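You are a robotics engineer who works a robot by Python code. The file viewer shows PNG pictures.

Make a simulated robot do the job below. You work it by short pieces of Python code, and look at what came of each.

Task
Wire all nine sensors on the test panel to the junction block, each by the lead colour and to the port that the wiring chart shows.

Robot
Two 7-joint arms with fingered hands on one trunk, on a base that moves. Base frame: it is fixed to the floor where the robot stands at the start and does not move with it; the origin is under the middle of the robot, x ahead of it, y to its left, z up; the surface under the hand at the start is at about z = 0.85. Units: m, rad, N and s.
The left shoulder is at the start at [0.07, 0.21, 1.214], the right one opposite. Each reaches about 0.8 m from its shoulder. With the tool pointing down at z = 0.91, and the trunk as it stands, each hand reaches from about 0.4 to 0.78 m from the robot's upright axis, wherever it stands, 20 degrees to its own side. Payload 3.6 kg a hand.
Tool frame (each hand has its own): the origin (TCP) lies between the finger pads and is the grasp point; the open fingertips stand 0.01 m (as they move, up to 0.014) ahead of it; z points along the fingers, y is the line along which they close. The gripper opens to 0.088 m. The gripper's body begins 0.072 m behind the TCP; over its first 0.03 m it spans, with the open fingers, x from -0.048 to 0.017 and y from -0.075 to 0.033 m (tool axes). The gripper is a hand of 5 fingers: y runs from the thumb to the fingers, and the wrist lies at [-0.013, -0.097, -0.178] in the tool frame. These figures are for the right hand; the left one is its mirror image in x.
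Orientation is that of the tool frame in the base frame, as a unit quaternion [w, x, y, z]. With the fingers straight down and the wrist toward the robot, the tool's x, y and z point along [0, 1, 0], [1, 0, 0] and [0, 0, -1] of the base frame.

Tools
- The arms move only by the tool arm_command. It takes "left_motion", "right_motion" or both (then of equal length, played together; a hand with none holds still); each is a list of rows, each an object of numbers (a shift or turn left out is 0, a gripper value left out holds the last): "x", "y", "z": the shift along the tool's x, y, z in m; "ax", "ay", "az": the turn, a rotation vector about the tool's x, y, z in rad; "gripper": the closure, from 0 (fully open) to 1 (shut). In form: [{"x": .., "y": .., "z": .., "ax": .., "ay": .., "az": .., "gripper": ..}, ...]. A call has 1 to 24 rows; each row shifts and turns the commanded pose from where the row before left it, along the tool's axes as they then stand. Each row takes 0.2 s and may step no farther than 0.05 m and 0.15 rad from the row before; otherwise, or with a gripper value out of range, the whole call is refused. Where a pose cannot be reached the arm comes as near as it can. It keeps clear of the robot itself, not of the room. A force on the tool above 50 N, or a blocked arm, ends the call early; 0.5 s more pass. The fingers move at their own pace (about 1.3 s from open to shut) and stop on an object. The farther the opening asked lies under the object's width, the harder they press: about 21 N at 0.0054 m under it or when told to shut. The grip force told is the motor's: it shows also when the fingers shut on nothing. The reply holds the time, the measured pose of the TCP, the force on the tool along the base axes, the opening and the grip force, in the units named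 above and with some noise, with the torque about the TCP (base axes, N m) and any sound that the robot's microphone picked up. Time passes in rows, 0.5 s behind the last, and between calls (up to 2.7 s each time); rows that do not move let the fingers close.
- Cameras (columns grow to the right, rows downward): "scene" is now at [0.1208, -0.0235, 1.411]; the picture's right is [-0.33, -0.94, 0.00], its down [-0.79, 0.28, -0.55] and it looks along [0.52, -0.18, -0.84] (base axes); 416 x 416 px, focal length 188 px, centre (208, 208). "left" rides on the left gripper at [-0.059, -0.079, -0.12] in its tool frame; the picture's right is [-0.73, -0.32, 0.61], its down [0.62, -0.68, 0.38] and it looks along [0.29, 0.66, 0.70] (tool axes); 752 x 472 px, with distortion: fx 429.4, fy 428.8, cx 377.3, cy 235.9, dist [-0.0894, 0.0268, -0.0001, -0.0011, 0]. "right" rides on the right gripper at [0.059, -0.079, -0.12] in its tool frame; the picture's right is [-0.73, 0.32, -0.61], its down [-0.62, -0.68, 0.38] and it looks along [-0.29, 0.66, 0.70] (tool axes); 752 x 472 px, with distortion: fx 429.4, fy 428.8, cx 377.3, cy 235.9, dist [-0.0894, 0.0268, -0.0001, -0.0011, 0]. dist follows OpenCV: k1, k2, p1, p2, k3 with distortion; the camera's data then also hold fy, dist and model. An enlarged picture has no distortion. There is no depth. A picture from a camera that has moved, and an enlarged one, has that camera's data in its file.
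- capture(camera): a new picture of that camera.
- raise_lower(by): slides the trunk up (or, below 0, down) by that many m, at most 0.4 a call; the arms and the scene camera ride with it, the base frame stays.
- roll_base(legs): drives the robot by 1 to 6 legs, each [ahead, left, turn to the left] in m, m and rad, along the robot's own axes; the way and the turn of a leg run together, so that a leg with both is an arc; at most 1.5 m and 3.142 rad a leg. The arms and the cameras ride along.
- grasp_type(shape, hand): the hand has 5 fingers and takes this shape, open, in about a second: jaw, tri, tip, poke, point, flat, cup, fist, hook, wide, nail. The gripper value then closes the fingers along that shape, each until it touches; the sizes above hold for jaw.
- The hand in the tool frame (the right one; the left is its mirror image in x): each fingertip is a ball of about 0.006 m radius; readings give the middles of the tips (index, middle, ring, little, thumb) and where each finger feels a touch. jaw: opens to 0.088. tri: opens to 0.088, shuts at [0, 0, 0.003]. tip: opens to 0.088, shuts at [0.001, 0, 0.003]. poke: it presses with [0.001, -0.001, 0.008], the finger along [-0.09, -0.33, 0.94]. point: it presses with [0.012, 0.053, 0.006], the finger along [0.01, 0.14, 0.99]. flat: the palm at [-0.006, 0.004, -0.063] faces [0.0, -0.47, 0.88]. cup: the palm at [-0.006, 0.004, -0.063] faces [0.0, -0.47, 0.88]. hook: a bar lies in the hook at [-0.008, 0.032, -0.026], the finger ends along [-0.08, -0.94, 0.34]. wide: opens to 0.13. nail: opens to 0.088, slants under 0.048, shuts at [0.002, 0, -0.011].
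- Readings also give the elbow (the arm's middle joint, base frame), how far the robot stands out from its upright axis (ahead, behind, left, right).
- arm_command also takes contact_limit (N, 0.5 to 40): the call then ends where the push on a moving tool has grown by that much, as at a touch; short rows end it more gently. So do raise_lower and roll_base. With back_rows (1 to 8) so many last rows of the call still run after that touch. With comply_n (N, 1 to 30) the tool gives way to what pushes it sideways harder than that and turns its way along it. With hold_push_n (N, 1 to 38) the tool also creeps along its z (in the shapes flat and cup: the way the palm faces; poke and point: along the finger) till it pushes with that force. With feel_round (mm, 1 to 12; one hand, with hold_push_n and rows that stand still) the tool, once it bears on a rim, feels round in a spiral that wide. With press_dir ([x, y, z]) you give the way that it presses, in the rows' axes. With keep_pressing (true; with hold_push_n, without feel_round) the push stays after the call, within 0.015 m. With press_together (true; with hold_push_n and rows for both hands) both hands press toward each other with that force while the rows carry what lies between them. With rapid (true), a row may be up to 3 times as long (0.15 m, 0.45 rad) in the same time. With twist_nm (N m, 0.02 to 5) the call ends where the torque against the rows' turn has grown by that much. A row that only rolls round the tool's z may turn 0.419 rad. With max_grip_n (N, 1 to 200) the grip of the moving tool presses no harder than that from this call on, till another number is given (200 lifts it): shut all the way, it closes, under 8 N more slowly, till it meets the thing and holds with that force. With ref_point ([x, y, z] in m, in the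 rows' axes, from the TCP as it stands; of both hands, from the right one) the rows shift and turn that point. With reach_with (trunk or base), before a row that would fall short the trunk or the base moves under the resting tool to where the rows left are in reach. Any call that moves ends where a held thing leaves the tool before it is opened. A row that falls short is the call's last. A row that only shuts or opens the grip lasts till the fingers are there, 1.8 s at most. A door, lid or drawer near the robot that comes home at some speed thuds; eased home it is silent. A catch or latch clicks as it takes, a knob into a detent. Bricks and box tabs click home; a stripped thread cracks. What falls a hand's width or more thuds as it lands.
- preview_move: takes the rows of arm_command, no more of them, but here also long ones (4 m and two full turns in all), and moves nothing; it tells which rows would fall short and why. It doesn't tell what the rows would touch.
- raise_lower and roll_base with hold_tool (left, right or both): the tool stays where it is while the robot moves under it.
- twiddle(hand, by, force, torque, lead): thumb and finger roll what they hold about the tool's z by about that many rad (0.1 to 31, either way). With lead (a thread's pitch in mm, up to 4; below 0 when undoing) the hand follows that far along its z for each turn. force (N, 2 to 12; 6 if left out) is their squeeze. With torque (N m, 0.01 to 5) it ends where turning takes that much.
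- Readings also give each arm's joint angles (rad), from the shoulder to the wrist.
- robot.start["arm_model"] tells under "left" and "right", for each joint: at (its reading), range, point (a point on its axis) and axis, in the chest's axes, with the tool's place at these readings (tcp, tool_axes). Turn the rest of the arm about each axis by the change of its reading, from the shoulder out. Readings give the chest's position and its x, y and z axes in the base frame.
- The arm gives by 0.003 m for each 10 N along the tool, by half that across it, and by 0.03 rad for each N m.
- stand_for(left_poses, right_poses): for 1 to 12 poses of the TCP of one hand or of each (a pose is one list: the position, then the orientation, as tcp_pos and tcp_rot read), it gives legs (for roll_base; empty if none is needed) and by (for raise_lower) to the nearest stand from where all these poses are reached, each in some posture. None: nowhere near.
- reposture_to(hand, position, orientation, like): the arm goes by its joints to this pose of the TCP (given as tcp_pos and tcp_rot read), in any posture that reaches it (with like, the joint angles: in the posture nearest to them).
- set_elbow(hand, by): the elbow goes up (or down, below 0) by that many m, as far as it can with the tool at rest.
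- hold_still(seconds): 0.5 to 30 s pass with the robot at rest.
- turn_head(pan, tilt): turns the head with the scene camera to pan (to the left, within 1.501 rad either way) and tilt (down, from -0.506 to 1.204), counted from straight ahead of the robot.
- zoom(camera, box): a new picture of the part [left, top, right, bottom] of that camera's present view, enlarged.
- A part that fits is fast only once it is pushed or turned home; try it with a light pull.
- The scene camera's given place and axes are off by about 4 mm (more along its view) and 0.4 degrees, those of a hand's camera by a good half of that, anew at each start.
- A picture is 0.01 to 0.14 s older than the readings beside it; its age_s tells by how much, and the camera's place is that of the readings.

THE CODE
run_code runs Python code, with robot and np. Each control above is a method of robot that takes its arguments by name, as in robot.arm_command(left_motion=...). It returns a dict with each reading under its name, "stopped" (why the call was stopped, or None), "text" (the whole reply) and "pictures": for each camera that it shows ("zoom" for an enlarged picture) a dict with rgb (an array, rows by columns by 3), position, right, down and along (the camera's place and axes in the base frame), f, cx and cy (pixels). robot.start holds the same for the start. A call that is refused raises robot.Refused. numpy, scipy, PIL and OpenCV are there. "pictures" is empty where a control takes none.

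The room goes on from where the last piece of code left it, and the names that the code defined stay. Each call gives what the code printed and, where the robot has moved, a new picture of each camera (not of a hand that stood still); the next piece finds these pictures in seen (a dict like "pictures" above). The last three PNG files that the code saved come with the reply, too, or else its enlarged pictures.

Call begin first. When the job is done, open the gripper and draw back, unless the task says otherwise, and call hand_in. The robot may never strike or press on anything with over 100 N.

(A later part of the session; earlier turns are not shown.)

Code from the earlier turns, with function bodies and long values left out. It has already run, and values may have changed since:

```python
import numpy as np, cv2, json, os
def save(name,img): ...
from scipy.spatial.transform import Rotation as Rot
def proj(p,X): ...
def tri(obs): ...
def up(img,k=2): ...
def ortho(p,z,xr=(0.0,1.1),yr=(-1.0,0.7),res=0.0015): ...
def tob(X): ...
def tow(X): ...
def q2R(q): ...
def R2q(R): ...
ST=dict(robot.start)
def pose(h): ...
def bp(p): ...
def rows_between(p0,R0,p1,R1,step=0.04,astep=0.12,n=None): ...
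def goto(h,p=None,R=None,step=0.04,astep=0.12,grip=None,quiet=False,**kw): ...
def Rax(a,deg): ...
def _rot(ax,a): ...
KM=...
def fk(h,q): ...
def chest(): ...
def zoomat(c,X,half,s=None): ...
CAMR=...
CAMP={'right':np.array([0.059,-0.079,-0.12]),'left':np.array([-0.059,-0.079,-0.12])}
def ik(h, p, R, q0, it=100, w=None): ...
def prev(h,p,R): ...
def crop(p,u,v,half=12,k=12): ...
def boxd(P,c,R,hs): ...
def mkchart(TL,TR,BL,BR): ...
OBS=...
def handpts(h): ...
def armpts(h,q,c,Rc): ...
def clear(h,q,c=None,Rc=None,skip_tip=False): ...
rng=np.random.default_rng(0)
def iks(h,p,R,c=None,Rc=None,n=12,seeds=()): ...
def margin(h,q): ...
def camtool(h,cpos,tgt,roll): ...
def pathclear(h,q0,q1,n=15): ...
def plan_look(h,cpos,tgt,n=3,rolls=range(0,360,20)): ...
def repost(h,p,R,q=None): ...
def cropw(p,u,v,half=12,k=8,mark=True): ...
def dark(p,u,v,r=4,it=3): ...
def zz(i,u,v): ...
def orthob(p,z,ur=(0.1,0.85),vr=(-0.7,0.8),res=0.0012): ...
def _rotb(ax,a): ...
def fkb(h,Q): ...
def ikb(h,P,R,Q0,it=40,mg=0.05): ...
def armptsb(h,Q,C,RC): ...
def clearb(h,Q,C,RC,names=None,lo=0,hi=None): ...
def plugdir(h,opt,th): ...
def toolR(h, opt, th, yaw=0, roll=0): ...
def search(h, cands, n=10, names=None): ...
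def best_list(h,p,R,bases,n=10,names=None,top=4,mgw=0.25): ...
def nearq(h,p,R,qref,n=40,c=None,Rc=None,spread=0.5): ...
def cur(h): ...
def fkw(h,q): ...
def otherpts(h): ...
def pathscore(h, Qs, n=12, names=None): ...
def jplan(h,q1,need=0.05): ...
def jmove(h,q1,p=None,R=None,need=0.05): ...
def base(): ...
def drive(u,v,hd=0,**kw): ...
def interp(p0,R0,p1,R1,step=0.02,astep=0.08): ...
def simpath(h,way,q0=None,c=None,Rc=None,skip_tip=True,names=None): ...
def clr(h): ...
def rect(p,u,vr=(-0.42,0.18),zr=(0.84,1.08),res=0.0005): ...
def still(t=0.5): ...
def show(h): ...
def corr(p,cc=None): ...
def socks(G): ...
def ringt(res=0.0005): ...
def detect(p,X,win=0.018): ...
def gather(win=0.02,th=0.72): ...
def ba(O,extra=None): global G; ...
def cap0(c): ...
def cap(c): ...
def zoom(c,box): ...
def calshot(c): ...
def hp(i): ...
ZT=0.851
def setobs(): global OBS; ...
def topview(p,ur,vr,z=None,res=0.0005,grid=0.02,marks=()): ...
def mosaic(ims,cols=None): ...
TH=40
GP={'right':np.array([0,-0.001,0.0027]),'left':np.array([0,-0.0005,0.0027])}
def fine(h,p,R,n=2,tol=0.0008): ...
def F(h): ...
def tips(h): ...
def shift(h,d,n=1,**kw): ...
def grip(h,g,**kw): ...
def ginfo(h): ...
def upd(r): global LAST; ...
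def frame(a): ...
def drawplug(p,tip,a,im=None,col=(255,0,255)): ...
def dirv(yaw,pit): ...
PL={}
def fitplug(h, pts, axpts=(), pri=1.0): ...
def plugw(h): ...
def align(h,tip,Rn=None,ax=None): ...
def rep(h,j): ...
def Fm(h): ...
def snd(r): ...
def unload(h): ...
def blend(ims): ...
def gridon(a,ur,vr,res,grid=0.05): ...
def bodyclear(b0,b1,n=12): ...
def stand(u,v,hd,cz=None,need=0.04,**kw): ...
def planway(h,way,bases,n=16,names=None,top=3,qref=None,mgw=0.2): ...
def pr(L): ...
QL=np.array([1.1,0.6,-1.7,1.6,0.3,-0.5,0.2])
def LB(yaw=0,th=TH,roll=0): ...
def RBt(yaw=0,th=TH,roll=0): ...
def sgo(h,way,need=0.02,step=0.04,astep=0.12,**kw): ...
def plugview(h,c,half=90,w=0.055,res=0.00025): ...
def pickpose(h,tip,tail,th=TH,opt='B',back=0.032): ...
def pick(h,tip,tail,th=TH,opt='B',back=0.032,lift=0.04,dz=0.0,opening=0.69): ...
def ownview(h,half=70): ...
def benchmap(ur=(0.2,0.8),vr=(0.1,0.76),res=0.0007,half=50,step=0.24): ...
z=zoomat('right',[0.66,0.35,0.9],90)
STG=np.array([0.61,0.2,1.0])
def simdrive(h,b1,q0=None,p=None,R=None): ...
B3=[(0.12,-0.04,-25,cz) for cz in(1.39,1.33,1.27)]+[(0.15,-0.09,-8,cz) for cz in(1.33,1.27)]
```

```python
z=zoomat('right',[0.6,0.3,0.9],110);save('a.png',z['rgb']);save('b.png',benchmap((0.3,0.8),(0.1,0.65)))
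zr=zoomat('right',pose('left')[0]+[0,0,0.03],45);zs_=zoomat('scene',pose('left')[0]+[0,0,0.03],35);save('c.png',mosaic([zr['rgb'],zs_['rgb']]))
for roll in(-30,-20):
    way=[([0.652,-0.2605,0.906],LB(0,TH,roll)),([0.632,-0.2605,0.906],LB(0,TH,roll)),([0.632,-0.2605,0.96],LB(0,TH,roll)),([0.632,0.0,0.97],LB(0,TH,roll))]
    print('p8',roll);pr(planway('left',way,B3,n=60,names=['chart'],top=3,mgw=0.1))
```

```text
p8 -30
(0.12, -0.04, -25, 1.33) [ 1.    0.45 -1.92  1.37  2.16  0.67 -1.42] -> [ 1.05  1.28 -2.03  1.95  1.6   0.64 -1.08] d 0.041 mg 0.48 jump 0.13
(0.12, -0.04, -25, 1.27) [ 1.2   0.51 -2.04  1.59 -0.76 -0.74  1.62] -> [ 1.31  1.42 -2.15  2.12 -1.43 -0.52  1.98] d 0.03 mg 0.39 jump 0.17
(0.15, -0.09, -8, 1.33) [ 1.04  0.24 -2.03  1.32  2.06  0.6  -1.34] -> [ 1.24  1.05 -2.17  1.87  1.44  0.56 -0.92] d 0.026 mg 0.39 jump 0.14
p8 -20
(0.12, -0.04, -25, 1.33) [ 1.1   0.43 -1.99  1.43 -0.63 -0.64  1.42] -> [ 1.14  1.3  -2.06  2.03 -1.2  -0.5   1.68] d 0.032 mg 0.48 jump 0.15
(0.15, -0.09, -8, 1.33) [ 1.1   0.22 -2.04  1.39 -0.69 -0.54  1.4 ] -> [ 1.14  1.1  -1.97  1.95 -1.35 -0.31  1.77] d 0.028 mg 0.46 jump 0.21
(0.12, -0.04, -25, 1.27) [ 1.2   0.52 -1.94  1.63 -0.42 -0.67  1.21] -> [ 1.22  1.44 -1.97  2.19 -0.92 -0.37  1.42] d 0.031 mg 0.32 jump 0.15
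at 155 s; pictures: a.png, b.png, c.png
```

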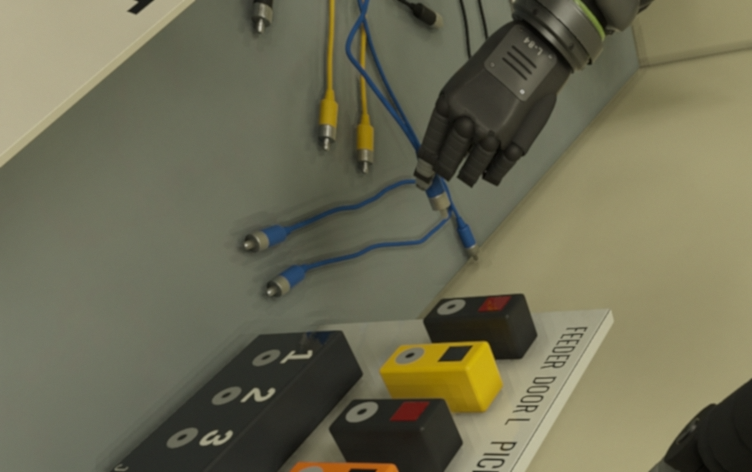

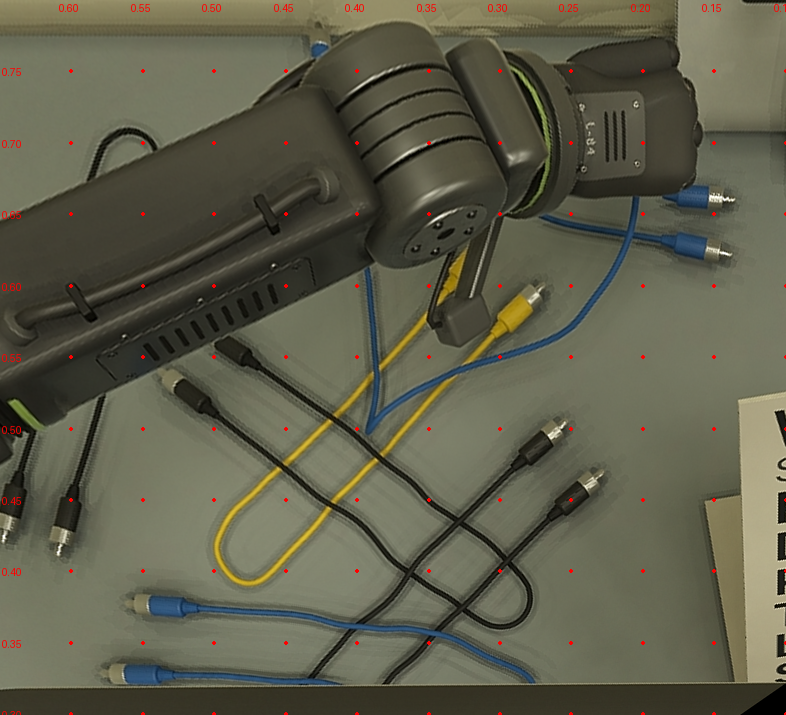

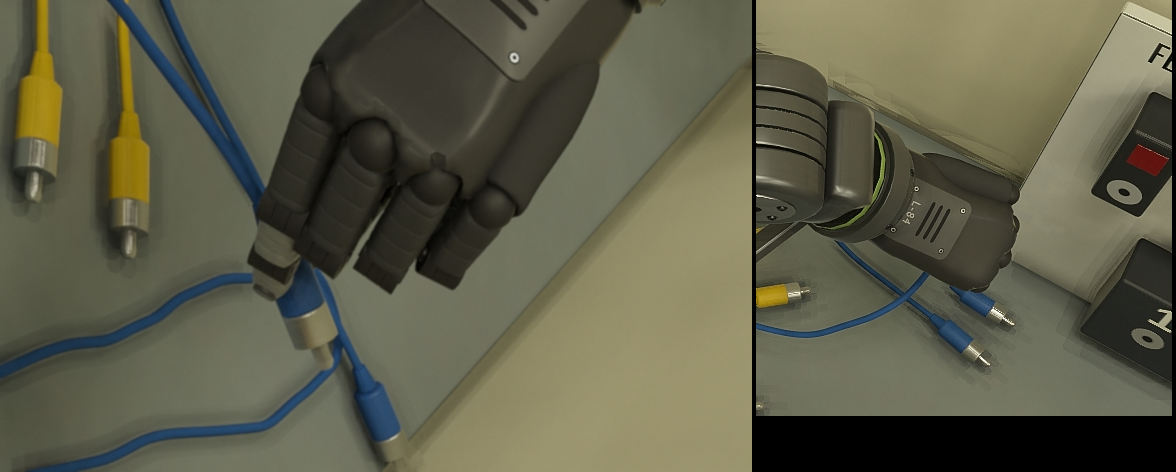

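```python
PANEL=['wall','panel','sens','block']
def nullfam(h,q,step=0.06,n=16):
    p,R,_,_=fk(h,q);m=KM[h]['rng'];fam=[(0,q)]
    for sg in(1,-1):
        qq=q.copy();prevn=None
        for i in range(n):
            pc,Rc,pts,axs=fk(h,qq);J=np.vstack([np.cross(axs,pc-pts).T,axs.T]);nv=np.linalg.svd(J)[2][-1]
            if prevn is None:
                dz=(fk(h,qq+nv*0.01)[2][3]-pts[3])[2];nv=nv*np.sign(dz)*sg
            elif nv@prevn<0: nv=-nv
            prevn=nv;z0=pts[3][2];qq,e=ik(h,p,R,qq+nv*step*2,it=6)
            if e>1e-3 or margin(h,qq)<0.1 or (fk(h,qq)[2][3][2]-z0)*sg<0.0005: break
            fam.append((sg*(i+1),qq.copy()))
    return sorted(fam,key=lambda x:x[0])
def elbow_for(h,way,names=('chart','mailer'),cap_=0.05,do=True):
    q0=cur(h);fam=nullfam(h,q0);c,Rc=chest();Q=np.array([f[1] for f in fam]);Q0=Q.copy();N=len(Q)
    C=np.tile(c,(N,1));RC=np.tile(Rc,(N,1,1));m=KM[h]['rng'];dmin=clearb(h,Q,C,RC,names)[0];mgm=np.full(N,9.);good=np.ones(N,bool)
    p0,R0=pose(h)
    for p1,R1 in way:
        for p,R in interp(p0,R0,np.array(p1,float),R1,0.03,0.12):
            Q,E=ikb(h,np.tile(Rc.T@(p-c),(N,1)),np.tile(Rc.T@R,(N,1,1)),Q,it=10,mg=0.02)
            dd,ds=clearb(h,Q,C,RC,names);good&=(E<2e-3)&(ds>0);dmin=np.minimum(dmin,dd);mgm=np.minimum(mgm,np.minimum(Q-m[:,0],m[:,1]-Q).min(1))
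        p0,R0=np.array(p1,float),R1
    ez=np.array([fk(h,q)[2][3][2] for q in Q0])-fk(h,q0)[2][3][2]
    sc=np.minimum(dmin,cap_)+0.08*np.minimum(mgm,0.3)-0.01*abs(ez)-9*~good;i=sc.argmax();i0=[f[0] for f in fam].index(0)
    print('elbow: now d %.3f mg %.2f ok %s; best dz %.3f d %.3f mg %.2f ok %s'%(dmin[i0],mgm[i0],good[i0],ez[i],dmin[i],mgm[i],good[i]))
    if do and sc[i]>sc[i0]+0.002 and abs(ez[i])>0.004:
        upd(robot.set_elbow(hand=h,by=float(ez[i])));print('   want',Q0[i],'got',cur(h))
    return dmin[i],good[i]
RL=LB(0,TH,-22)
way=[([0.625,0.12,0.98],RL),([0.632,0.03,0.97],RL)]
elbow_for('left',way);sgo('left',way,need=0.012,step=0.025)
print(simdrive('left',(0.12,-0.04,-25,1.33))[:3])
print(bodyclear([*base(),1.387],[0.12,-0.04,-25,1.33]))
```

```text
elbow: now d 0.059 mg 0.64 ok True; best dz 0.000 d 0.059 mg 0.64 ok True
left at [0.6236 0.1185 0.9807] err 0.0022 0.006 F [ 0.4369  0.2432 -1.    ] elbow [0.3502 0.4877 1.1782]
left at [0.6324 0.0323 0.9699] err 0.0023 0.003 F [-0.272   0.0775  0.3   ] elbow [0.36   0.4023 1.1468]
   q [ 0.649  0.251 -1.258  1.312  0.67  -0.15  -0.648] clr {'chart': (0.06, 13), 'sens': (0.034, 24), 'block': (0.036, 17)}
(array([-0.3852,  1.1405, -0.2771,  1.9998,  0.609 ,  0.0348, -0.4269]), 0.034, np.float64(0.0002))
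{'left': (-0.041, 'chart'), 'right': (0.185, 'chart')}
at 158 s; pictures: scene, left
```

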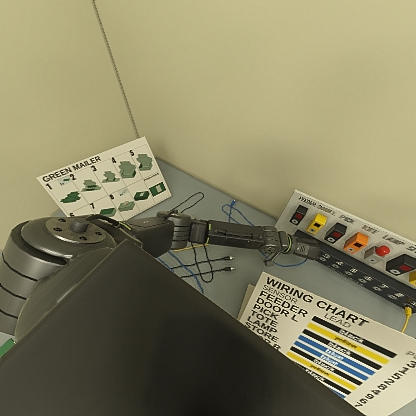

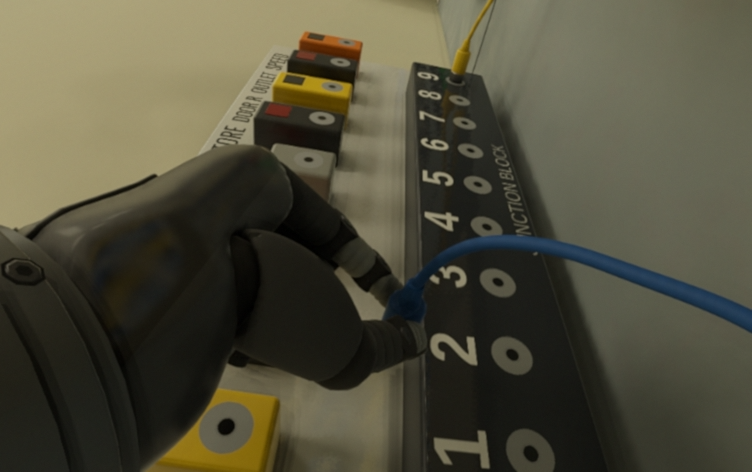

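```python
goto('left',[0.622,0.04,0.98],RL)
upd(robot.set_elbow(hand='left',by=0.07));show('left')
print(simdrive('left',(0.12,-0.04,0,1.387))[:3])
drive(0.115,-0.035,0,hold_tool='left');show('left');print(pose('left')[0])
print(simdrive('left',(0.115,-0.035,-25,1.387))[:3],simdrive('left',(0.115,-0.035,-25,1.33))[:3])
```

```text
left at [0.6212 0.0394 0.9805] err 0.0012 0.009 F [0.3009 0.2819 0.1   ] elbow [0.3429 0.4153 1.1402]
   q [ 0.948  0.325 -1.73   1.414 -0.784 -0.253  1.182] clr {'chart': (0.06, 14), 'sens': (0.046, 24), 'block': (0.05, 17)}
(array([ 0.4901,  0.7655, -1.1099,  1.6316, -1.0231,  0.1807,  1.0847]), 0.042, np.float64(0.0002))
base [ 0.1142 -0.0374  0.4521] chest [ 0.1157 -0.0379  1.3882]
   q [ 0.524  0.759 -1.143  1.625 -0.991  0.173  1.068] clr {'chart': (0.043, 13), 'sens': (0.045, 24), 'block': (0.05, 17)}
[0.6226 0.0396 0.9823]
(array([-0.4011,  0.9192, -0.2133,  1.8682, -0.7967,  0.1556,  0.7888]), 0.043, np.float64(0.0002)) (array([-0.4738,  1.1208, -0.1635,  2.0489, -0.8678,  0.022 ,  1.0325]), 0.043, np.float64(0.0002))
at 166 s; pictures: scene, right, left
```

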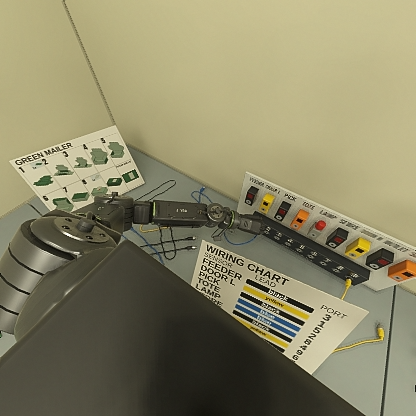

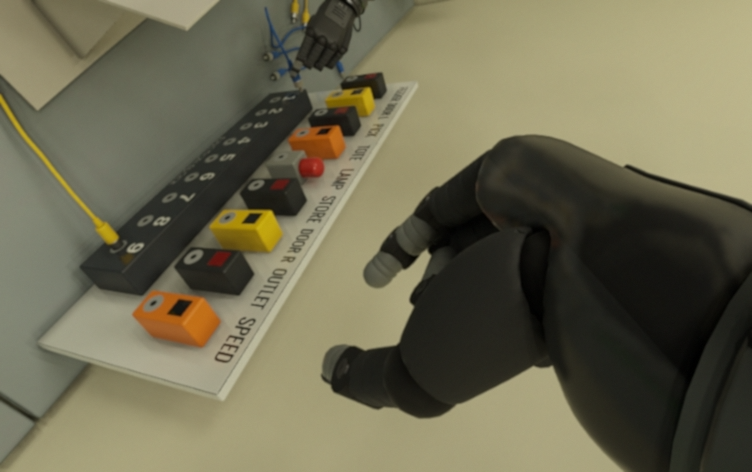

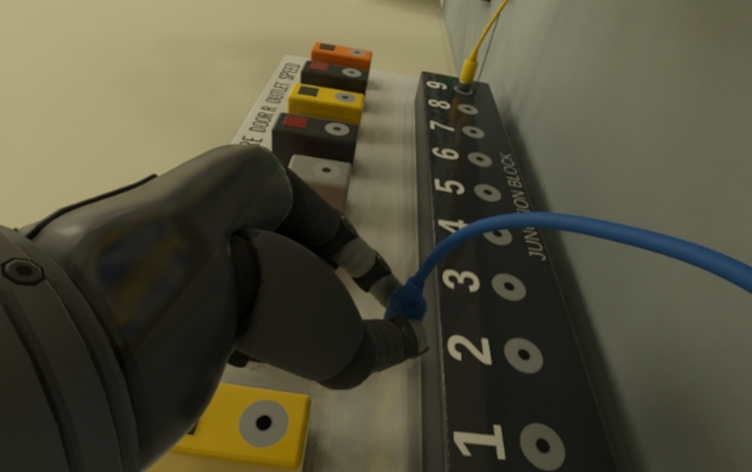

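```python
drive(0.1142,-0.0374,-25,hold_tool='left');show('left')
upd(robot.set_elbow(hand='left',by=0.06));show('left')
upd(robot.raise_lower(by=-0.05,hold_tool='left'));show('left');show('right');print(pose('right')[0])
j=16
way=[([0.632,-0.1,0.965],RL),([0.632,-0.255,0.955],RL),([0.632,-0.2605,0.906],RL),([0.652,-0.2605,0.906],RL)]
elbow_for('left',way);show('left')
```

```text
base [  0.1158  -0.0396 -24.4143] chest [ 0.1132 -0.0376  1.3869]
   q [-0.428  0.916 -0.192  1.876 -0.763  0.161  0.744] clr {'chart': (0.045, 13), 'sens': (0.047, 24), 'block': (0.052, 17)}
   q [-0.19   1.187 -0.634  1.876  1.131  0.246 -0.958] clr {'chart': (0.052, 14), 'sens': (0.047, 24), 'block': (0.052, 17)}
   q [-0.344  1.285 -0.426  2.035  1.452  0.192 -1.208] clr {'chart': (0.053, 14), 'sens': (0.047, 24), 'block': (0.052, 17)}
   q [ 1.611  1.698 -1.381  1.85   2.238 -1.183 -1.688] clr {}
[ 0.3418 -0.5856  1.2561]
elbow: now d -0.027 mg 0.13 ok True; best dz 0.051 d 0.033 mg 0.26 ok True
   want [ 0.8861  1.4288 -1.8204  2.0346  1.6369  0.4768 -1.2305] got [ 0.721  1.435 -1.641  2.039  1.627  0.454 -1.234]
   q [ 0.721  1.435 -1.641  2.039  1.627  0.454 -1.234] clr {'chart': (0.058, 14), 'sens': (0.047, 24), 'block': (0.052, 17)}
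at 175 s; pictures: scene, right, left
```

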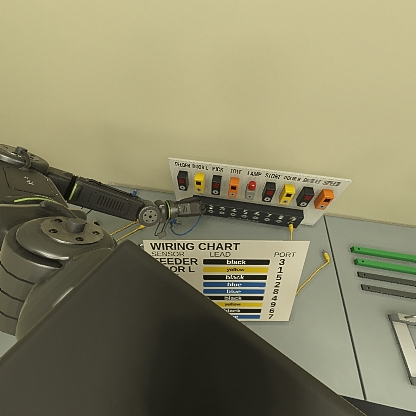

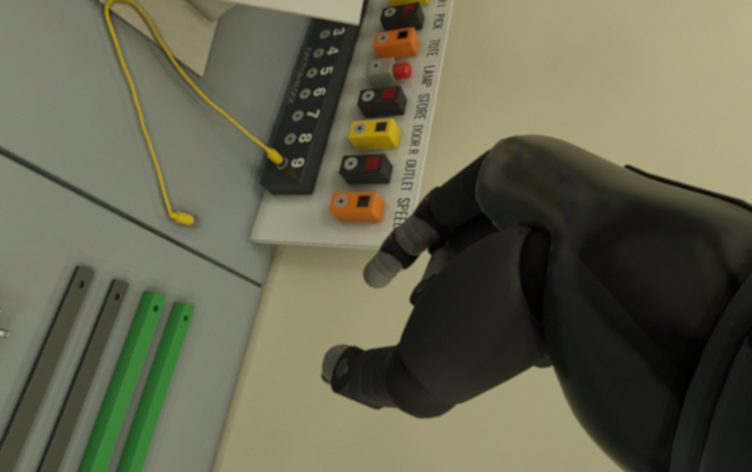

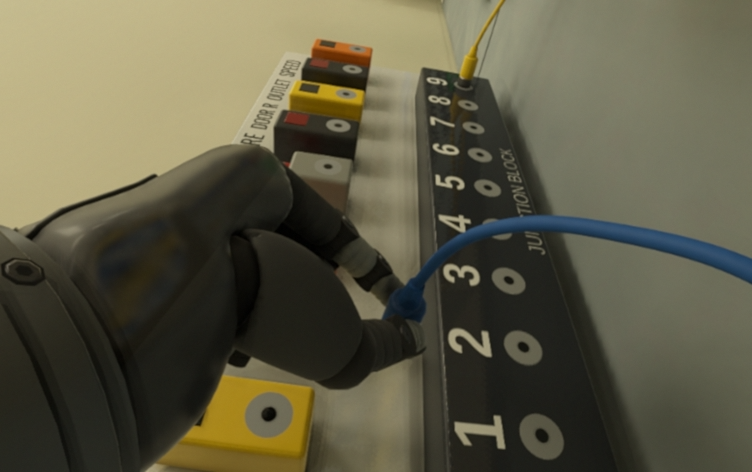

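```python
print(simpath('right',[([0.58,-0.58,1.15],RBt(0,35))]))
sgo('right',[([0.58,-0.58,1.15],RBt(0,35))])
for w in [([0.632,-0.06,0.965],RL),([0.632,-0.16,0.96],RL),([0.632,-0.255,0.95],RL)]:
    elbow_for('left',[w]+way[2:] if w[0][1]>-0.2 else [w]+way[2:],cap_=0.04)
    sgo('left',[w],need=0.012,step=0.02,contact_limit=6)
ginfo('left');still()
def views(h,ho=None,half=40,halfo=60):
    global ZO,ZH
    o=ho or ('right' if h=='left' else 'left');tip,a=plugw(h)
    ZO=zoomat(o,tip-a*0.012,half);ZH=zoomat(h,tip-a*0.04,halfo)
    save('a.png',mosaic([ZO['rgb'],ZH['rgb']]));print('pred ZO tip',proj(ZO,tip-a*0.0025),'collar',proj(ZO,tip-a*0.015),'ZH exit',proj(ZH,tip-a*0.051)+[756,0],'base',proj(ZH,tip-a*0.041)+[756,0])
views('left')
```

```text
{'err': np.float64(0.0002), 'mg': 0.03, 'cl': {}, 'q': array([ 1.4722,  0.7355, -1.4869,  0.7237,  2.3609, -1.3837, -2.3247]), 'mincl': 0.181}
right at [ 0.5791 -0.5787  1.1505] err 0.0017 0.006 F [ 0.6801 -0.1937  0.2   ] elbow [ 0.231  -0.5295  1.31  ]
   q [ 1.44   0.759 -1.407  0.775  2.299 -1.386 -2.295] clr {}
elbow: now d 0.025 mg 0.43 ok True; best dz 0.013 d 0.039 mg 0.41 ok True
   want [ 1.1994  1.4109 -2.1688  2.039   1.6572  0.5364 -1.2227] got [ 0.922  1.424 -1.868  2.032  1.632  0.492 -1.225]
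STOPPED: stopped in row 1 (left hand): the held thing left the tool; the commanded pose is now the measured one
left at [0.6214 0.0431 0.9807] err 0.1049 0.016 F [-0.4855 -0.1558  0.7   ] elbow [0.4389 0.3782 1.2865]
Traceback (most recent call last):
  File "code47", line 6, in <module>
    sgo('left',[w],need=0.012,step=0.02,contact_limit=6)
    ~~~^^^^^^^^^^^^^^^^^^^^^^^^^^^^^^^^^^^^^^^^^^^^^^^^^
  File "code38", line 11, in sgo
    if r['stopped']: raise RuntimeError(r['stopped'])
                     ^^^^^^^^^^^^^^^^^^^^^^^^^^^^^^^^
RuntimeError: stopped in row 1 (left hand): the held thing left the tool; the commanded pose is now the measured one
at 180 s; pictures: scene, right, left
```

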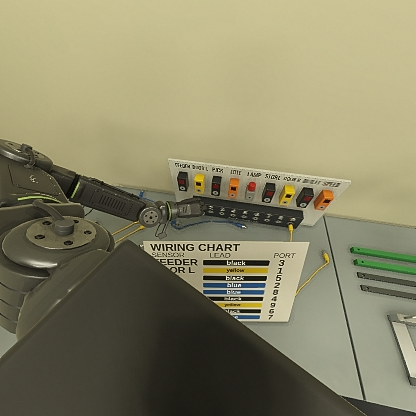

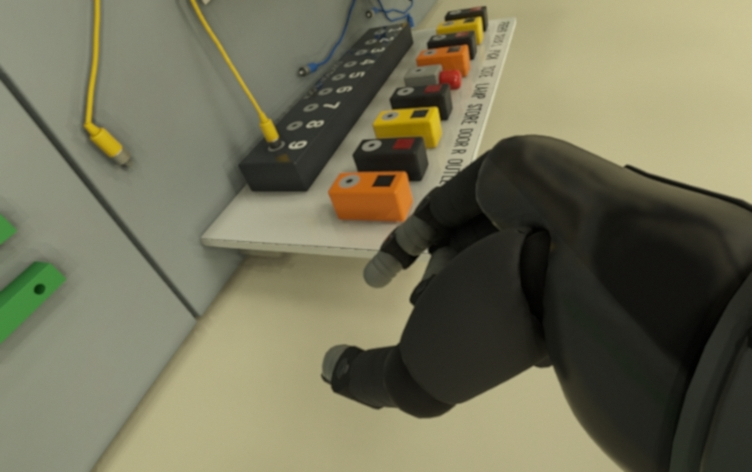

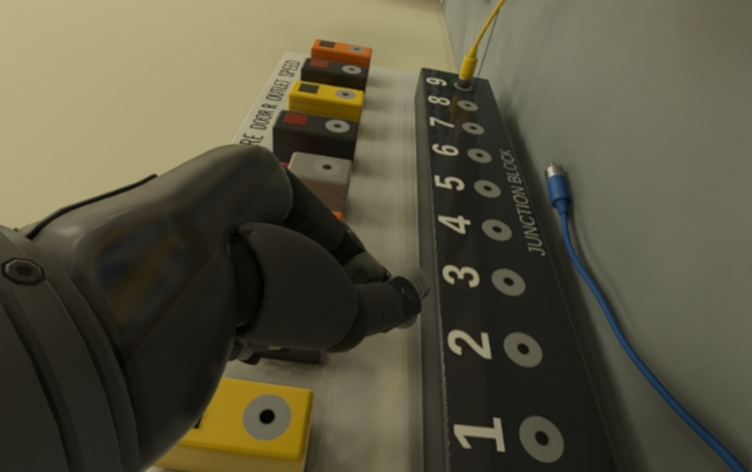

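```python
ginfo('left');print(LAST['text'][-600:]);print(ST['left_fingertips'])
zl=zoomat('left',[0.62,-0.07,ZT],110);zr=zoomat('right',[0.62,-0.05,ZT],60)
save('a.png',mosaic([topview(zl,(0.5,0.68),(-0.16,0.06),res=0.0004),topview(zr,(0.5,0.68),(-0.16,0.06),res=0.0004)]))
save('b.png',benchmap((0.3,0.8),(-0.15,0.65)))
```

```text
w 0.0001 gf 0.1 idx [-0.0019, -0.0005, 0.0015] th [-0.011, 0.0053, -0.0013] []
202, 0.0025]]
right_joint angles: [1.436, 0.761, -1.408, 0.777, 2.297, -1.379, -2.295]
right_elbow: [-0.0566, -0.5766, 1.314]
left joints allow a turn about the tool's z of: [0.524, -2.793]
trunk travel left (down, up): [-0.877, 0.063]
robot x, y, heading: [0.0819, -0.0909, -0.934]
stands out: [0.67, 0.267, 0.576, 0.482]
chest position: [0.0833, -0.0894, 1.3401]
chest axes: [[0.5944, -0.8042, -0.0024], [0.8042, 0.5944, -0.0003], [0.0016, -0.0018, 1.0]]
head pan, tilt: [0.6, 0.951]
heard: thud
stopped in row 1 (left hand): the held thing left the tool; the commanded pose is now the measured one
[[-0.0019, -0.0005, 0.0015], [0.0067, -0.0035, -0.0398], [0.0208, -0.0057, -0.0472], [0.0299, -0.0067, -0.0532], [-0.011, 0.0053, -0.0013]]
at 180 s; pictures: a.png, b.png
```

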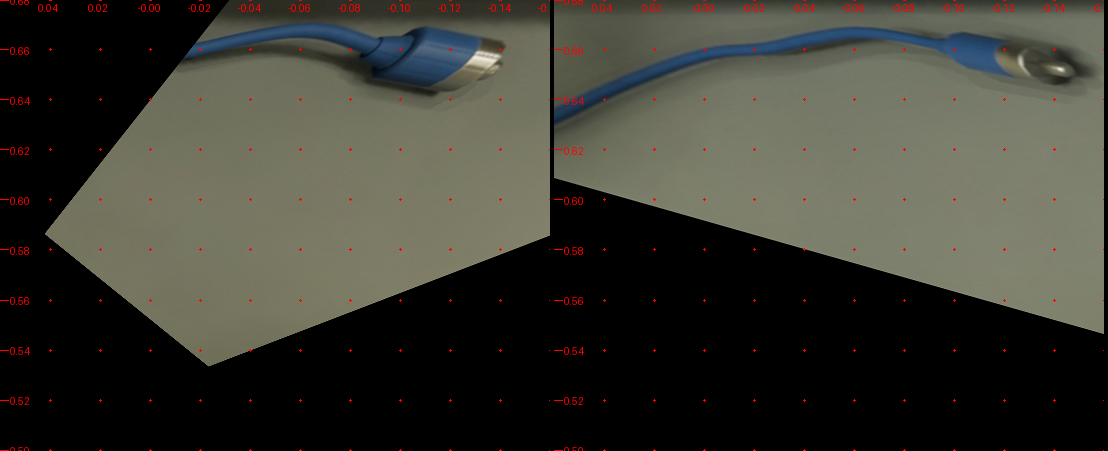

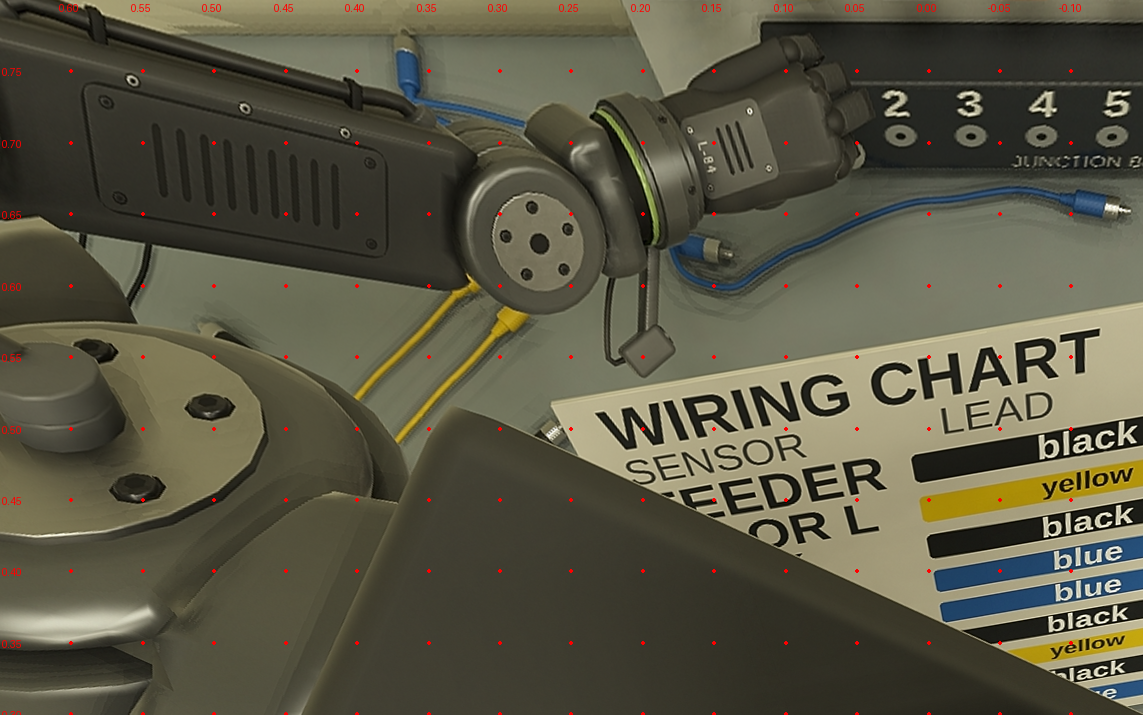

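```python
grip('left',0.69);ginfo('left')
sgo('left',[([0.61,0.04,1.1],LB(0)),([0.6,0.0,1.22],LB(0))])
sgo('right',[([0.42,-0.58,1.26],RBt(0,35))])
print(bodyclear([*base(),1.34],[0.13,0.1,0,1.34]))
stand(0.13,0.1,0,1.34)
save('b.png',benchmap((0.4,0.8),(-0.15,0.6)))
```

```text
w 0.0254 gf 0.1 idx [0.0003, 0.0194, 0.004] th [0.0008, -0.0208, 0.0029] []
Traceback (most recent call last):
  File "code49", line 3, in <module>
    sgo('left',[([0.61,0.04,1.1],LB(0)),([0.6,0.0,1.22],LB(0))])
    ~~~^^^^^^^^^^^^^^^^^^^^^^^^^^^^^^^^^^^^^^^^^^^^^^^^^^^^^^^^^
  File "code38", line 9, in sgo
    if s['err']>0.004 or s['mincl']<need: raise RuntimeError('sgo %s %s'%(p,s))
                                          ^^^^^^^^^^^^^^^^^^^^^^^^^^^^^^^^^^^^^
RuntimeError: sgo [0.61, 0.04, 1.1] {'err': np.float64(0.0124), 'mg': 0.03, 'cl': {'chart': 0.044, 'sens': 0.05}, 'q': array([-0.4802,  2.084 , -0.175 ,  2.4436,  2.8323,  0.4807, -2.0362]), 'mincl': 0.044}
at 181 s; pictures: scene, left
```

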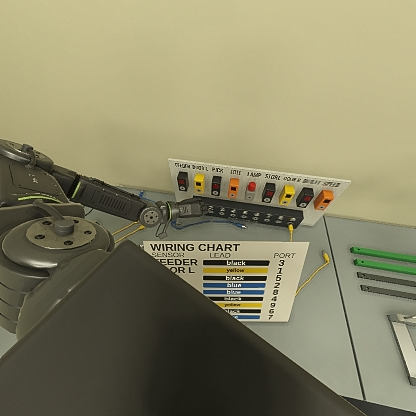

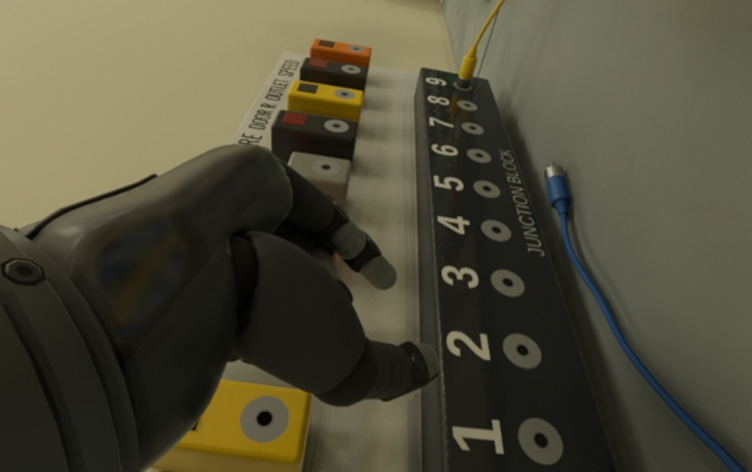

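```python
sgo('right',[([0.36,-0.58,1.27],RBt(0,35))])
def stand_hold(h,u,v,hd,cz=None,need=0.015):
    o='right' if h=='left' else 'left';b=base();z0=chest()[0][2];cz=z0 if cz is None else cz
    mid=[b[0],b[1],hd,z0] if abs(hd)<=abs(b[2]) else [u,v,b[2],z0]
    seq=[[*b,z0],mid,[u,v,hd,z0],[u,v,hd,cz]];p,R=pose(h);q=cur(h);cl=9;em=0;mg=9
    for b0,b1 in zip(seq[:-1],seq[1:]):
        co=bodyclear(b0,b1)[o]
        if co[0]<0.04: raise RuntimeError('other hand %s'%(co,))
        for t in np.linspace(0,1,10):
            bb=np.array(b0)+(np.array(b1)-b0)*t;c=bb[[0,1,3]];Rc=Rax('z',bb[2]);q,e=ik(h,Rc.T@(p-c),Rc.T@R,q,it=20);em=max(em,e);mg=min(mg,margin(h,q))
            cl=min(cl,clearb(h,q[None],c[None],Rc[None],['chart','mailer'])[0][0])
    print('hold sim',q,'cl %.3f err %.4f mg %.2f'%(cl,em,mg))
    if cl<need or em>0.002: raise RuntimeError('hold not ok')
    drive(u,v,hd,hold_tool=h)
    dz=min(cz-chest()[0][2],ST['trunk travel left (down, up)'][1]-0.002)
    if abs(dz)>0.005: upd(robot.raise_lower(by=float(dz),hold_tool=h))
    show(h)
stand_hold('left',0.13,0.1,0)
print(simpath('left',[([0.6,0.1,1.05],LB(0)),([0.56,0.25,1.15],LB(0))]))
```

```text
Traceback (most recent call last):
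  File "code50", line 2, in <module>
    sgo('right',[([0.36,-0.58,1.27],RBt(0,35))])
    ~~~^^^^^^^^^^^^^^^^^^^^^^^^^^^^^^^^^^^^^^^^^
  File "code38", line 9, in sgo
    if s['err']>0.004 or s['mincl']<need: raise RuntimeError('sgo %s %s'%(p,s))
                                          ^^^^^^^^^^^^^^^^^^^^^^^^^^^^^^^^^^^^^
RuntimeError: sgo [0.36, -0.58, 1.27] {'err': np.float64(0.0118), 'mg': 0.03, 'cl': {}, 'q': array([ 2.6701,  1.4458, -2.5356,  1.6028,  2.492 , -1.3837, -2.1145]), 'mincl': 0.201}
at 181 s; pictures: none, as the robot has not moved
```

```python
QPARK=np.array([1.5,1.35,-1.35,2.15,1.8,-0.85,-1.1])
for h in('left','right'):
    p,R,pts,_=fk(h,QPARK);print(h,p,pts[3],pts[5],R@CAMR[h][:,2])
def park(h): 
    if np.abs(cur(h)-QPARK).max()>0.35: jmove(h,QPARK,need=0.06)
def observe(h,cpos,tgt,spread=0.04,n=400,need=0.06,do=True):
    q0=cur(h);c,Rc=chest();P=[];Rs=[];Rm=Rot.from_matrix(CAMR[h]).as_matrix();devs=[]
    for i in range(n):
        dv=rng.normal(0,spread,3);cp=np.array(cpos)+dv;devs.append(np.linalg.norm(dv))
        a=np.array(tgt,float)-cp;a/=np.linalg.norm(a);r=np.cross(a,[0.05,0,1]);r/=np.linalg.norm(r);d=np.cross(a,r)
        px=rng.uniform(-0.55,-0.15)*(1 if h=='right' else -1);py=rng.uniform(-0.35,0.3)
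        w=np.array([px,py,1]);w/=np.linalg.norm(w);k=np.cross(w,[0,0,1]);Rw=Rot.from_rotvec(k/np.linalg.norm(k)*np.arccos(w[2])).as_matrix()
        R=np.array([r,d,a]).T@Rax('z',rng.uniform(0,360))@Rw@Rm.T;P.append(cp-R@CAMP[h]);Rs.append(R)
    P=np.array(P);Rs=np.array(Rs);m=KM[h]['rng']
    Q,E=ikb(h,(P-c)@Rc,Rc.T@Rs,np.clip(q0+rng.normal(0,0.4,(n,7)),m[:,0],m[:,1]))
    mg=np.minimum(Q-m[:,0],m[:,1]-Q).min(1);cl=pathscore(h,np.stack([Q,Q],1),2)
    sc=np.where((E<1e-3)&(cl>need),3*np.minimum(mg,0.3)-0.25*np.linalg.norm(Q-q0,axis=1)-4*np.array(devs),-99);i=sc.argmax()
    if sc[i]<-50: raise RuntimeError('no view')
    print('view q',Q[i],'mg %.2f cl %.3f dev %.3f'%(mg[i],cl[i],devs[i]))
    if do: jmove(h,Q[i],P[i],Rs[i],need)
park('right');show('right')
stand_hold('left',0.13,0.1,0)
print(simpath('left',[([0.6,0.1,1.05],LB(0)),([0.56,0.25,1.15],LB(0))]))
```

```text
left [ 0.4729  0.2147 -0.1088] [0.1618 0.5035 0.0001] [0.3828 0.3162 0.042 ] [ 0.6097 -0.6954 -0.393 ]
right [ 0.4731 -0.2146 -0.1087] [ 0.162  -0.5033  0.0002] [ 0.383  -0.3161  0.0422] [ 0.6099  0.6952 -0.3931]
right at [ 0.4576 -0.4284  1.2303] q [1.438, 1.356, -1.302, 2.164, 1.78, -0.843, -1.096]
   q [ 1.438  1.356 -1.302  2.164  1.78  -0.843 -1.096] clr {}
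Traceback (most recent call last):
  File "code51", line 23, in <module>
    stand_hold('left',0.13,0.1,0)
    ^^^^^^^^^^
NameError: name 'stand_hold' is not defined
at 184 s; pictures: scene, right
```

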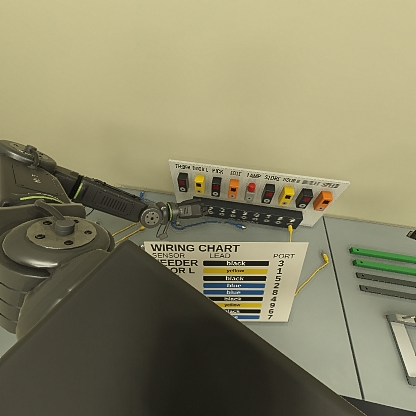

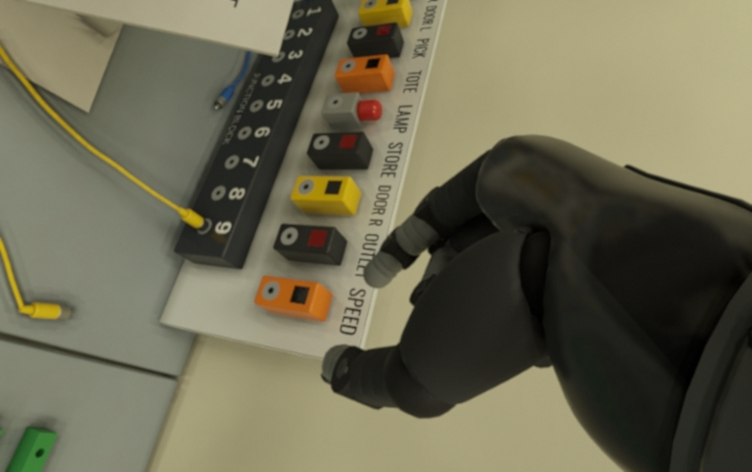

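```python
def stand_hold(h,u,v,hd,cz=None,need=0.015):
    o='right' if h=='left' else 'left';b=base();z0=chest()[0][2];cz=z0 if cz is None else cz
    mid=[b[0],b[1],hd,z0] if abs(hd)<=abs(b[2]) else [u,v,b[2],z0]
    seq=[[*b,z0],mid,[u,v,hd,z0],[u,v,hd,cz]];p,R=pose(h);q=cur(h);cl=9;em=0;mg=9
    O,ro=armpts(o,cur(o),np.zeros(3),np.eye(3));dd=9
    for b0,b1 in zip(seq[:-1],seq[1:]):
        co=bodyclear(b0,b1)[o]
        if co[0]<0.04: raise RuntimeError('other hand %s'%(co,))
        for t in np.linspace(0,1,10):
            bb=np.array(b0)+(np.array(b1)-b0)*t;c=bb[[0,1,3]];Rc=Rax('z',bb[2]);q,e=ik(h,Rc.T@(p-c),Rc.T@R,q,it=20);em=max(em,e);mg=min(mg,margin(h,q))
            cl=min(cl,clearb(h,q[None],c[None],Rc[None],['chart','mailer'])[0][0])
            P,r=armpts(h,q,np.zeros(3),np.eye(3));dd=min(dd,(np.linalg.norm(P[:,None]-O[None],axis=2)-r[:,None]-ro[None]).min())
    print('hold sim',q,'cl %.3f err %.4f mg %.2f arms %.3f'%(cl,em,mg,dd))
    if cl<need or em>0.002 or dd<0.03: raise RuntimeError('hold not ok')
    drive(u,v,hd,hold_tool=h)
    dz=min(cz-chest()[0][2],ST['trunk travel left (down, up)'][1]-0.002)
    if abs(dz)>0.005: upd(robot.raise_lower(by=float(dz),hold_tool=h))
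    show(h)
stand_hold('left',0.13,0.1,0)
print(simpath('left',[([0.6,0.1,1.05],LB(0)),([0.56,0.25,1.15],LB(0))]))
```

```text
hold sim [ 1.2232  0.4633 -2.0442  1.7235  2.3859  0.4794 -1.7662] cl 0.051 err 0.0002 mg 0.48 arms 0.213
base [0.1219 0.1049 0.3948] chest [0.129  0.1032 1.3445]
   q [ 1.246  0.445 -2.063  1.731  2.405  0.497 -1.765] clr {'chart': (0.061, 15), 'sens': (0.048, 24), 'block': (0.052, 17)}
{'err': np.float64(0.0527), 'mg': 0.03, 'cl': {'chart': 0.049, 'sens': 0.054}, 'q': array([ 2.0619,  1.0951, -2.5356,  2.3318,  2.8323,  0.2301, -2.2621]), 'mincl': 0.049}
at 192 s; pictures: scene, right
```

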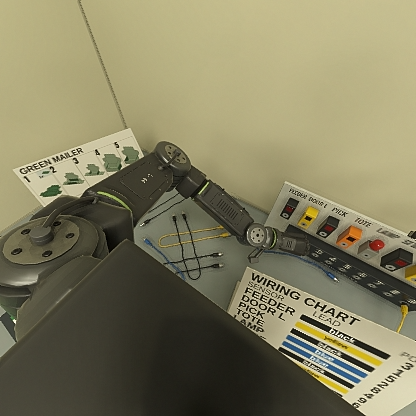

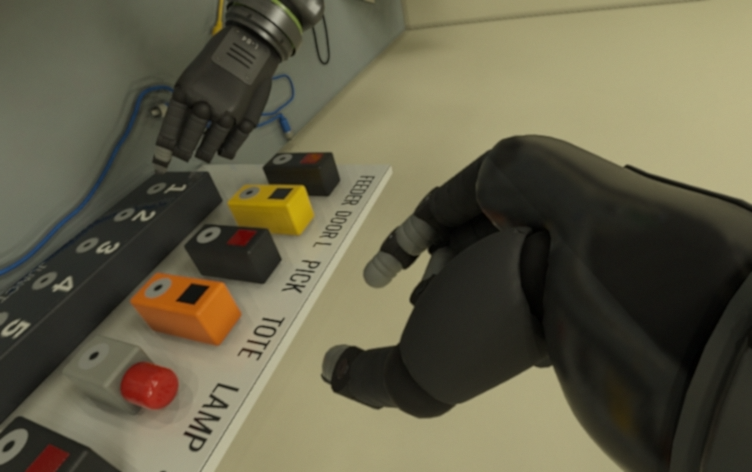

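```python
print(simpath('left',[([0.6,0.2,1.0],RL),([0.57,0.32,1.03],RL)]))
sgo('left',[([0.6,0.2,1.0],RL),([0.57,0.32,1.03],RL)])
pk=np.array([0.75,0.365,ZT+0.009])
way=[([0.62,0.36,1.02],LB(0)),(pk+[-0.02,0,0.06],LB(0)),(pk,LB(0)),(pk+[-0.04,0,0.07],LB(0)),([0.5,0.58,1.15],LB(20)),(STG,LB(0))]
b=tuple(np.r_[base(),chest()[0][2]]);L=planway('left',way,[b],n=100,qref=QL,names=['chart','mailer']);pr(L)
jmove('left',L[0]['q'],np.array(way[0][0]),way[0][1],need=0.05);show('left')
sgo('left',[(pk+[-0.03,0,0.07],LB(0))]);still()
save('a.png',plugview('left',pk,110,0.06))
```

```text
{'err': np.float64(0.0001), 'mg': 0.2, 'cl': {'sens': 0.052}, 'q': array([ 1.5764,  1.2822, -2.361 ,  1.9747,  0.7711,  0.3876, -0.3453]), 'mincl': 0.052}
left at [0.5989 0.1994 0.9998] err 0.0012 0.002 F [0.2135 0.2333 0.7   ] elbow [0.3608 0.5597 1.2509]
left at [0.5712 0.3196 1.0281] err 0.0023 0.005 F [-0.9521  0.2712  0.3   ] elbow [0.2926 0.6071 1.3132]
   q [ 1.511  1.316 -2.264  1.997  0.693  0.349 -0.284] clr {}
(np.float64(0.12191049234040706), np.float64(0.1048206652207453), np.float64(0.39481446394575903), np.float64(1.3377)) [ 1.44  1.25 -2.    1.89 -1.15  0.2   1.45] -> [ 0.88  0.9  -1.4   2.   -2.48  0.54  2.66] d 0.118 mg 0.28 jump 0.27
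left at [0.6206 0.3599 1.0206] q [1.424, 1.276, -1.988, 1.923, -1.216, 0.197, 1.499]
   q [ 1.424  1.276 -1.988  1.923 -1.216  0.197  1.499] clr {}
left at [0.7195 0.3654 0.9296] err 0.0007 0.005 F [0.5243 0.2918 0.2   ] elbow [0.3717 0.5386 1.2213]
   q [ 0.96   0.902 -1.497  1.267 -0.761  0.412  0.874] clr {'wall': (0.046, 24)}
at 199 s; pictures: scene, left, a.png
```

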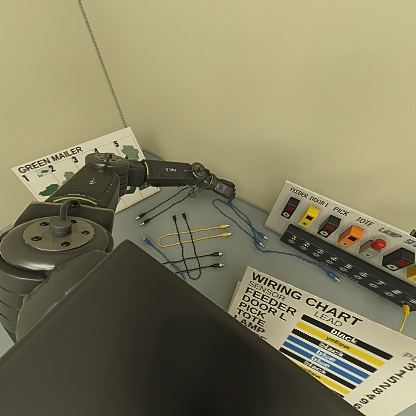

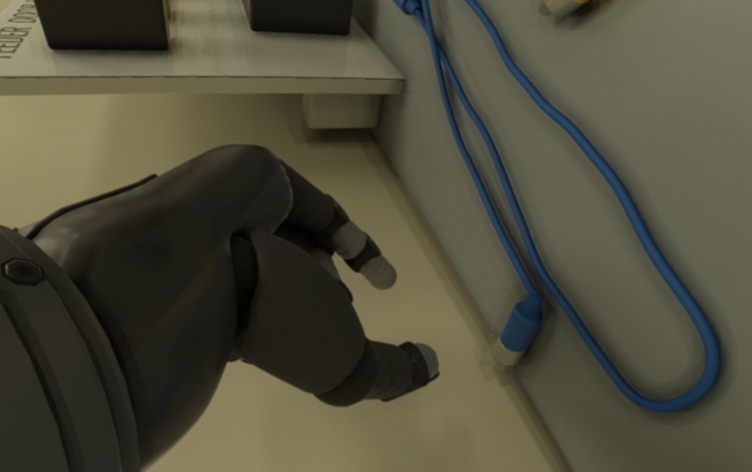

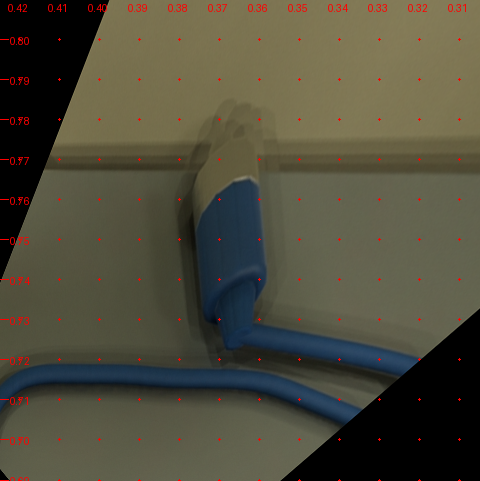

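```python
GF=12
def pick(h,tip,tail,th=TH,opt='B',back=0.031,lift=(0,0,0.03),dz=0.0,opening=0.69,gf=None):
    p,R,yaw=pickpose(h,tip,tail,th,opt,back);p=p+[0,0,dz]
    if abs(ST[h+'_width']-0.088*(1-opening))>0.004: grip(h,opening)
    s=simpath(h,[(p+[0,0,0.025],R),(p,R)],names=[k for k in OBS if k not in('bench','plate','side')])
    if s['err']>0.004 or s['mincl']<0.008: raise RuntimeError('pick %s'%s)
    goto(h,p+[0,0,0.025],R,step=0.025,quiet=True);fine(h,p+[0,0,0.02],R,3,0.001)
    p0=pose(h)[0];r=shift(h,p-p0,n=8,contact_limit=3)
    still();tz=tips(h)[[0,4]];print('tips',tz.ravel(),'F',Fm(h))
    low=tz[:,2].min()
    if low>ZT+0.012+dz: raise RuntimeError('stopped high')
    if Fm(h)[2]>1.0 or low<ZT+0.0058: shift(h,[0,0,0.001])
    r=upd(robot.arm_command(**{h+'_motion':[{'gripper':1.0},{},{}]},max_grip_n=gf or GF));ginfo(h)
    r=shift(h,lift,n=max(2,int(np.linalg.norm(lift)/0.008)));ginfo(h);print('tips',tips(h)[[0,4]].ravel())
    PL[h]=(GP[h]+plugdir(h,opt,th)*back,plugdir(h,opt,th))
pick('left',(0.7765,0.369),(0.7255,0.366),lift=(-0.012,0,0.03))
ims=[]
for k in range(3):
    z=ownview('left',45);ims.append(z['rgb'][:,150:600]);
    if k<2: still(20);ginfo('left')
save('a.png',mosaic(ims))
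```

```text
tips [0.7473 0.3485 0.8579 0.7447 0.3887 0.8591] F [-0.4624  0.0288 -0.01  ]
w 0.0072 gf 11.8 idx [0.0001, 0.0095, 0.0027] th [0.0002, -0.0091, 0.0022] [('left_touch', [[-0.0011, 0.0065, 0.0042], None, None, None, [-0.0016, -0.0068, 0.0027]])]
STOPPED: stopped in row 4 (left hand): the held thing left the tool; the commanded pose is now the measured one
w 0.0 gf 6.9 idx [-0.0027, 0.0042, 0.0042] th [-0.0009, -0.0059, 0.0027] []
tips [0.7383 0.3624 0.8724 0.7382 0.3725 0.8748]
w 0.0 gf 11.7 idx [-0.0016, 0.0009, 0.003] th [0.0034, -0.0041, 0.002] []
w 0.0 gf 12.7 idx [-0.0016, 0.0009, 0.003] th [0.0034, -0.0041, 0.002] []
at 249 s; pictures: scene, left, a.png
```

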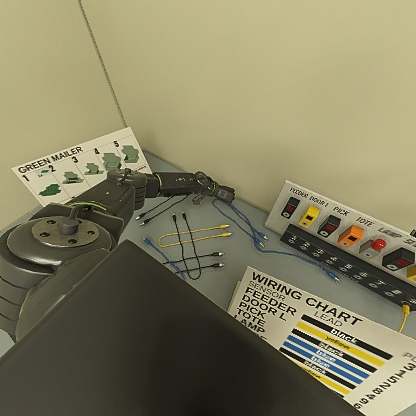

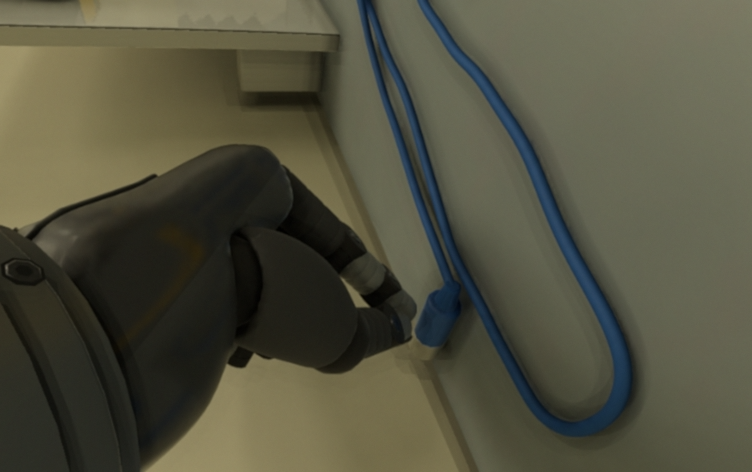

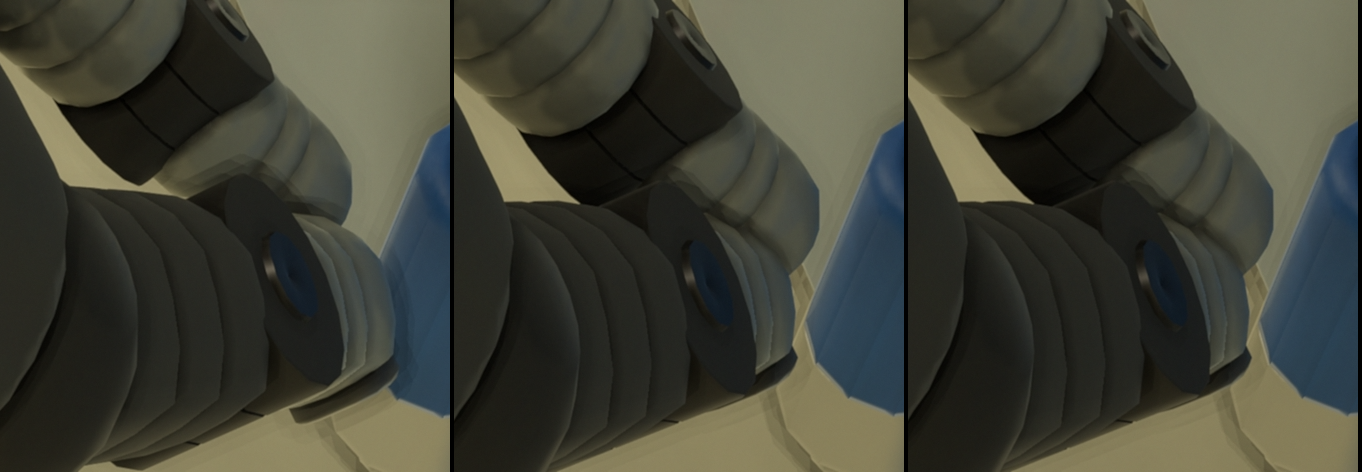

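```python
grip('left',0.69);shift('left',[0,0,0.03],n=3);still()
pk=np.array([0.75,0.365,ZT+0.008])
save('a.png',plugview('left',pk,110,0.05))
zr=zoomat('right',pk+[0,0,0.01],40);save('b.png',zr['rgb'])
```

```text
at 251 s; pictures: scene, left, a.png, b.png
```

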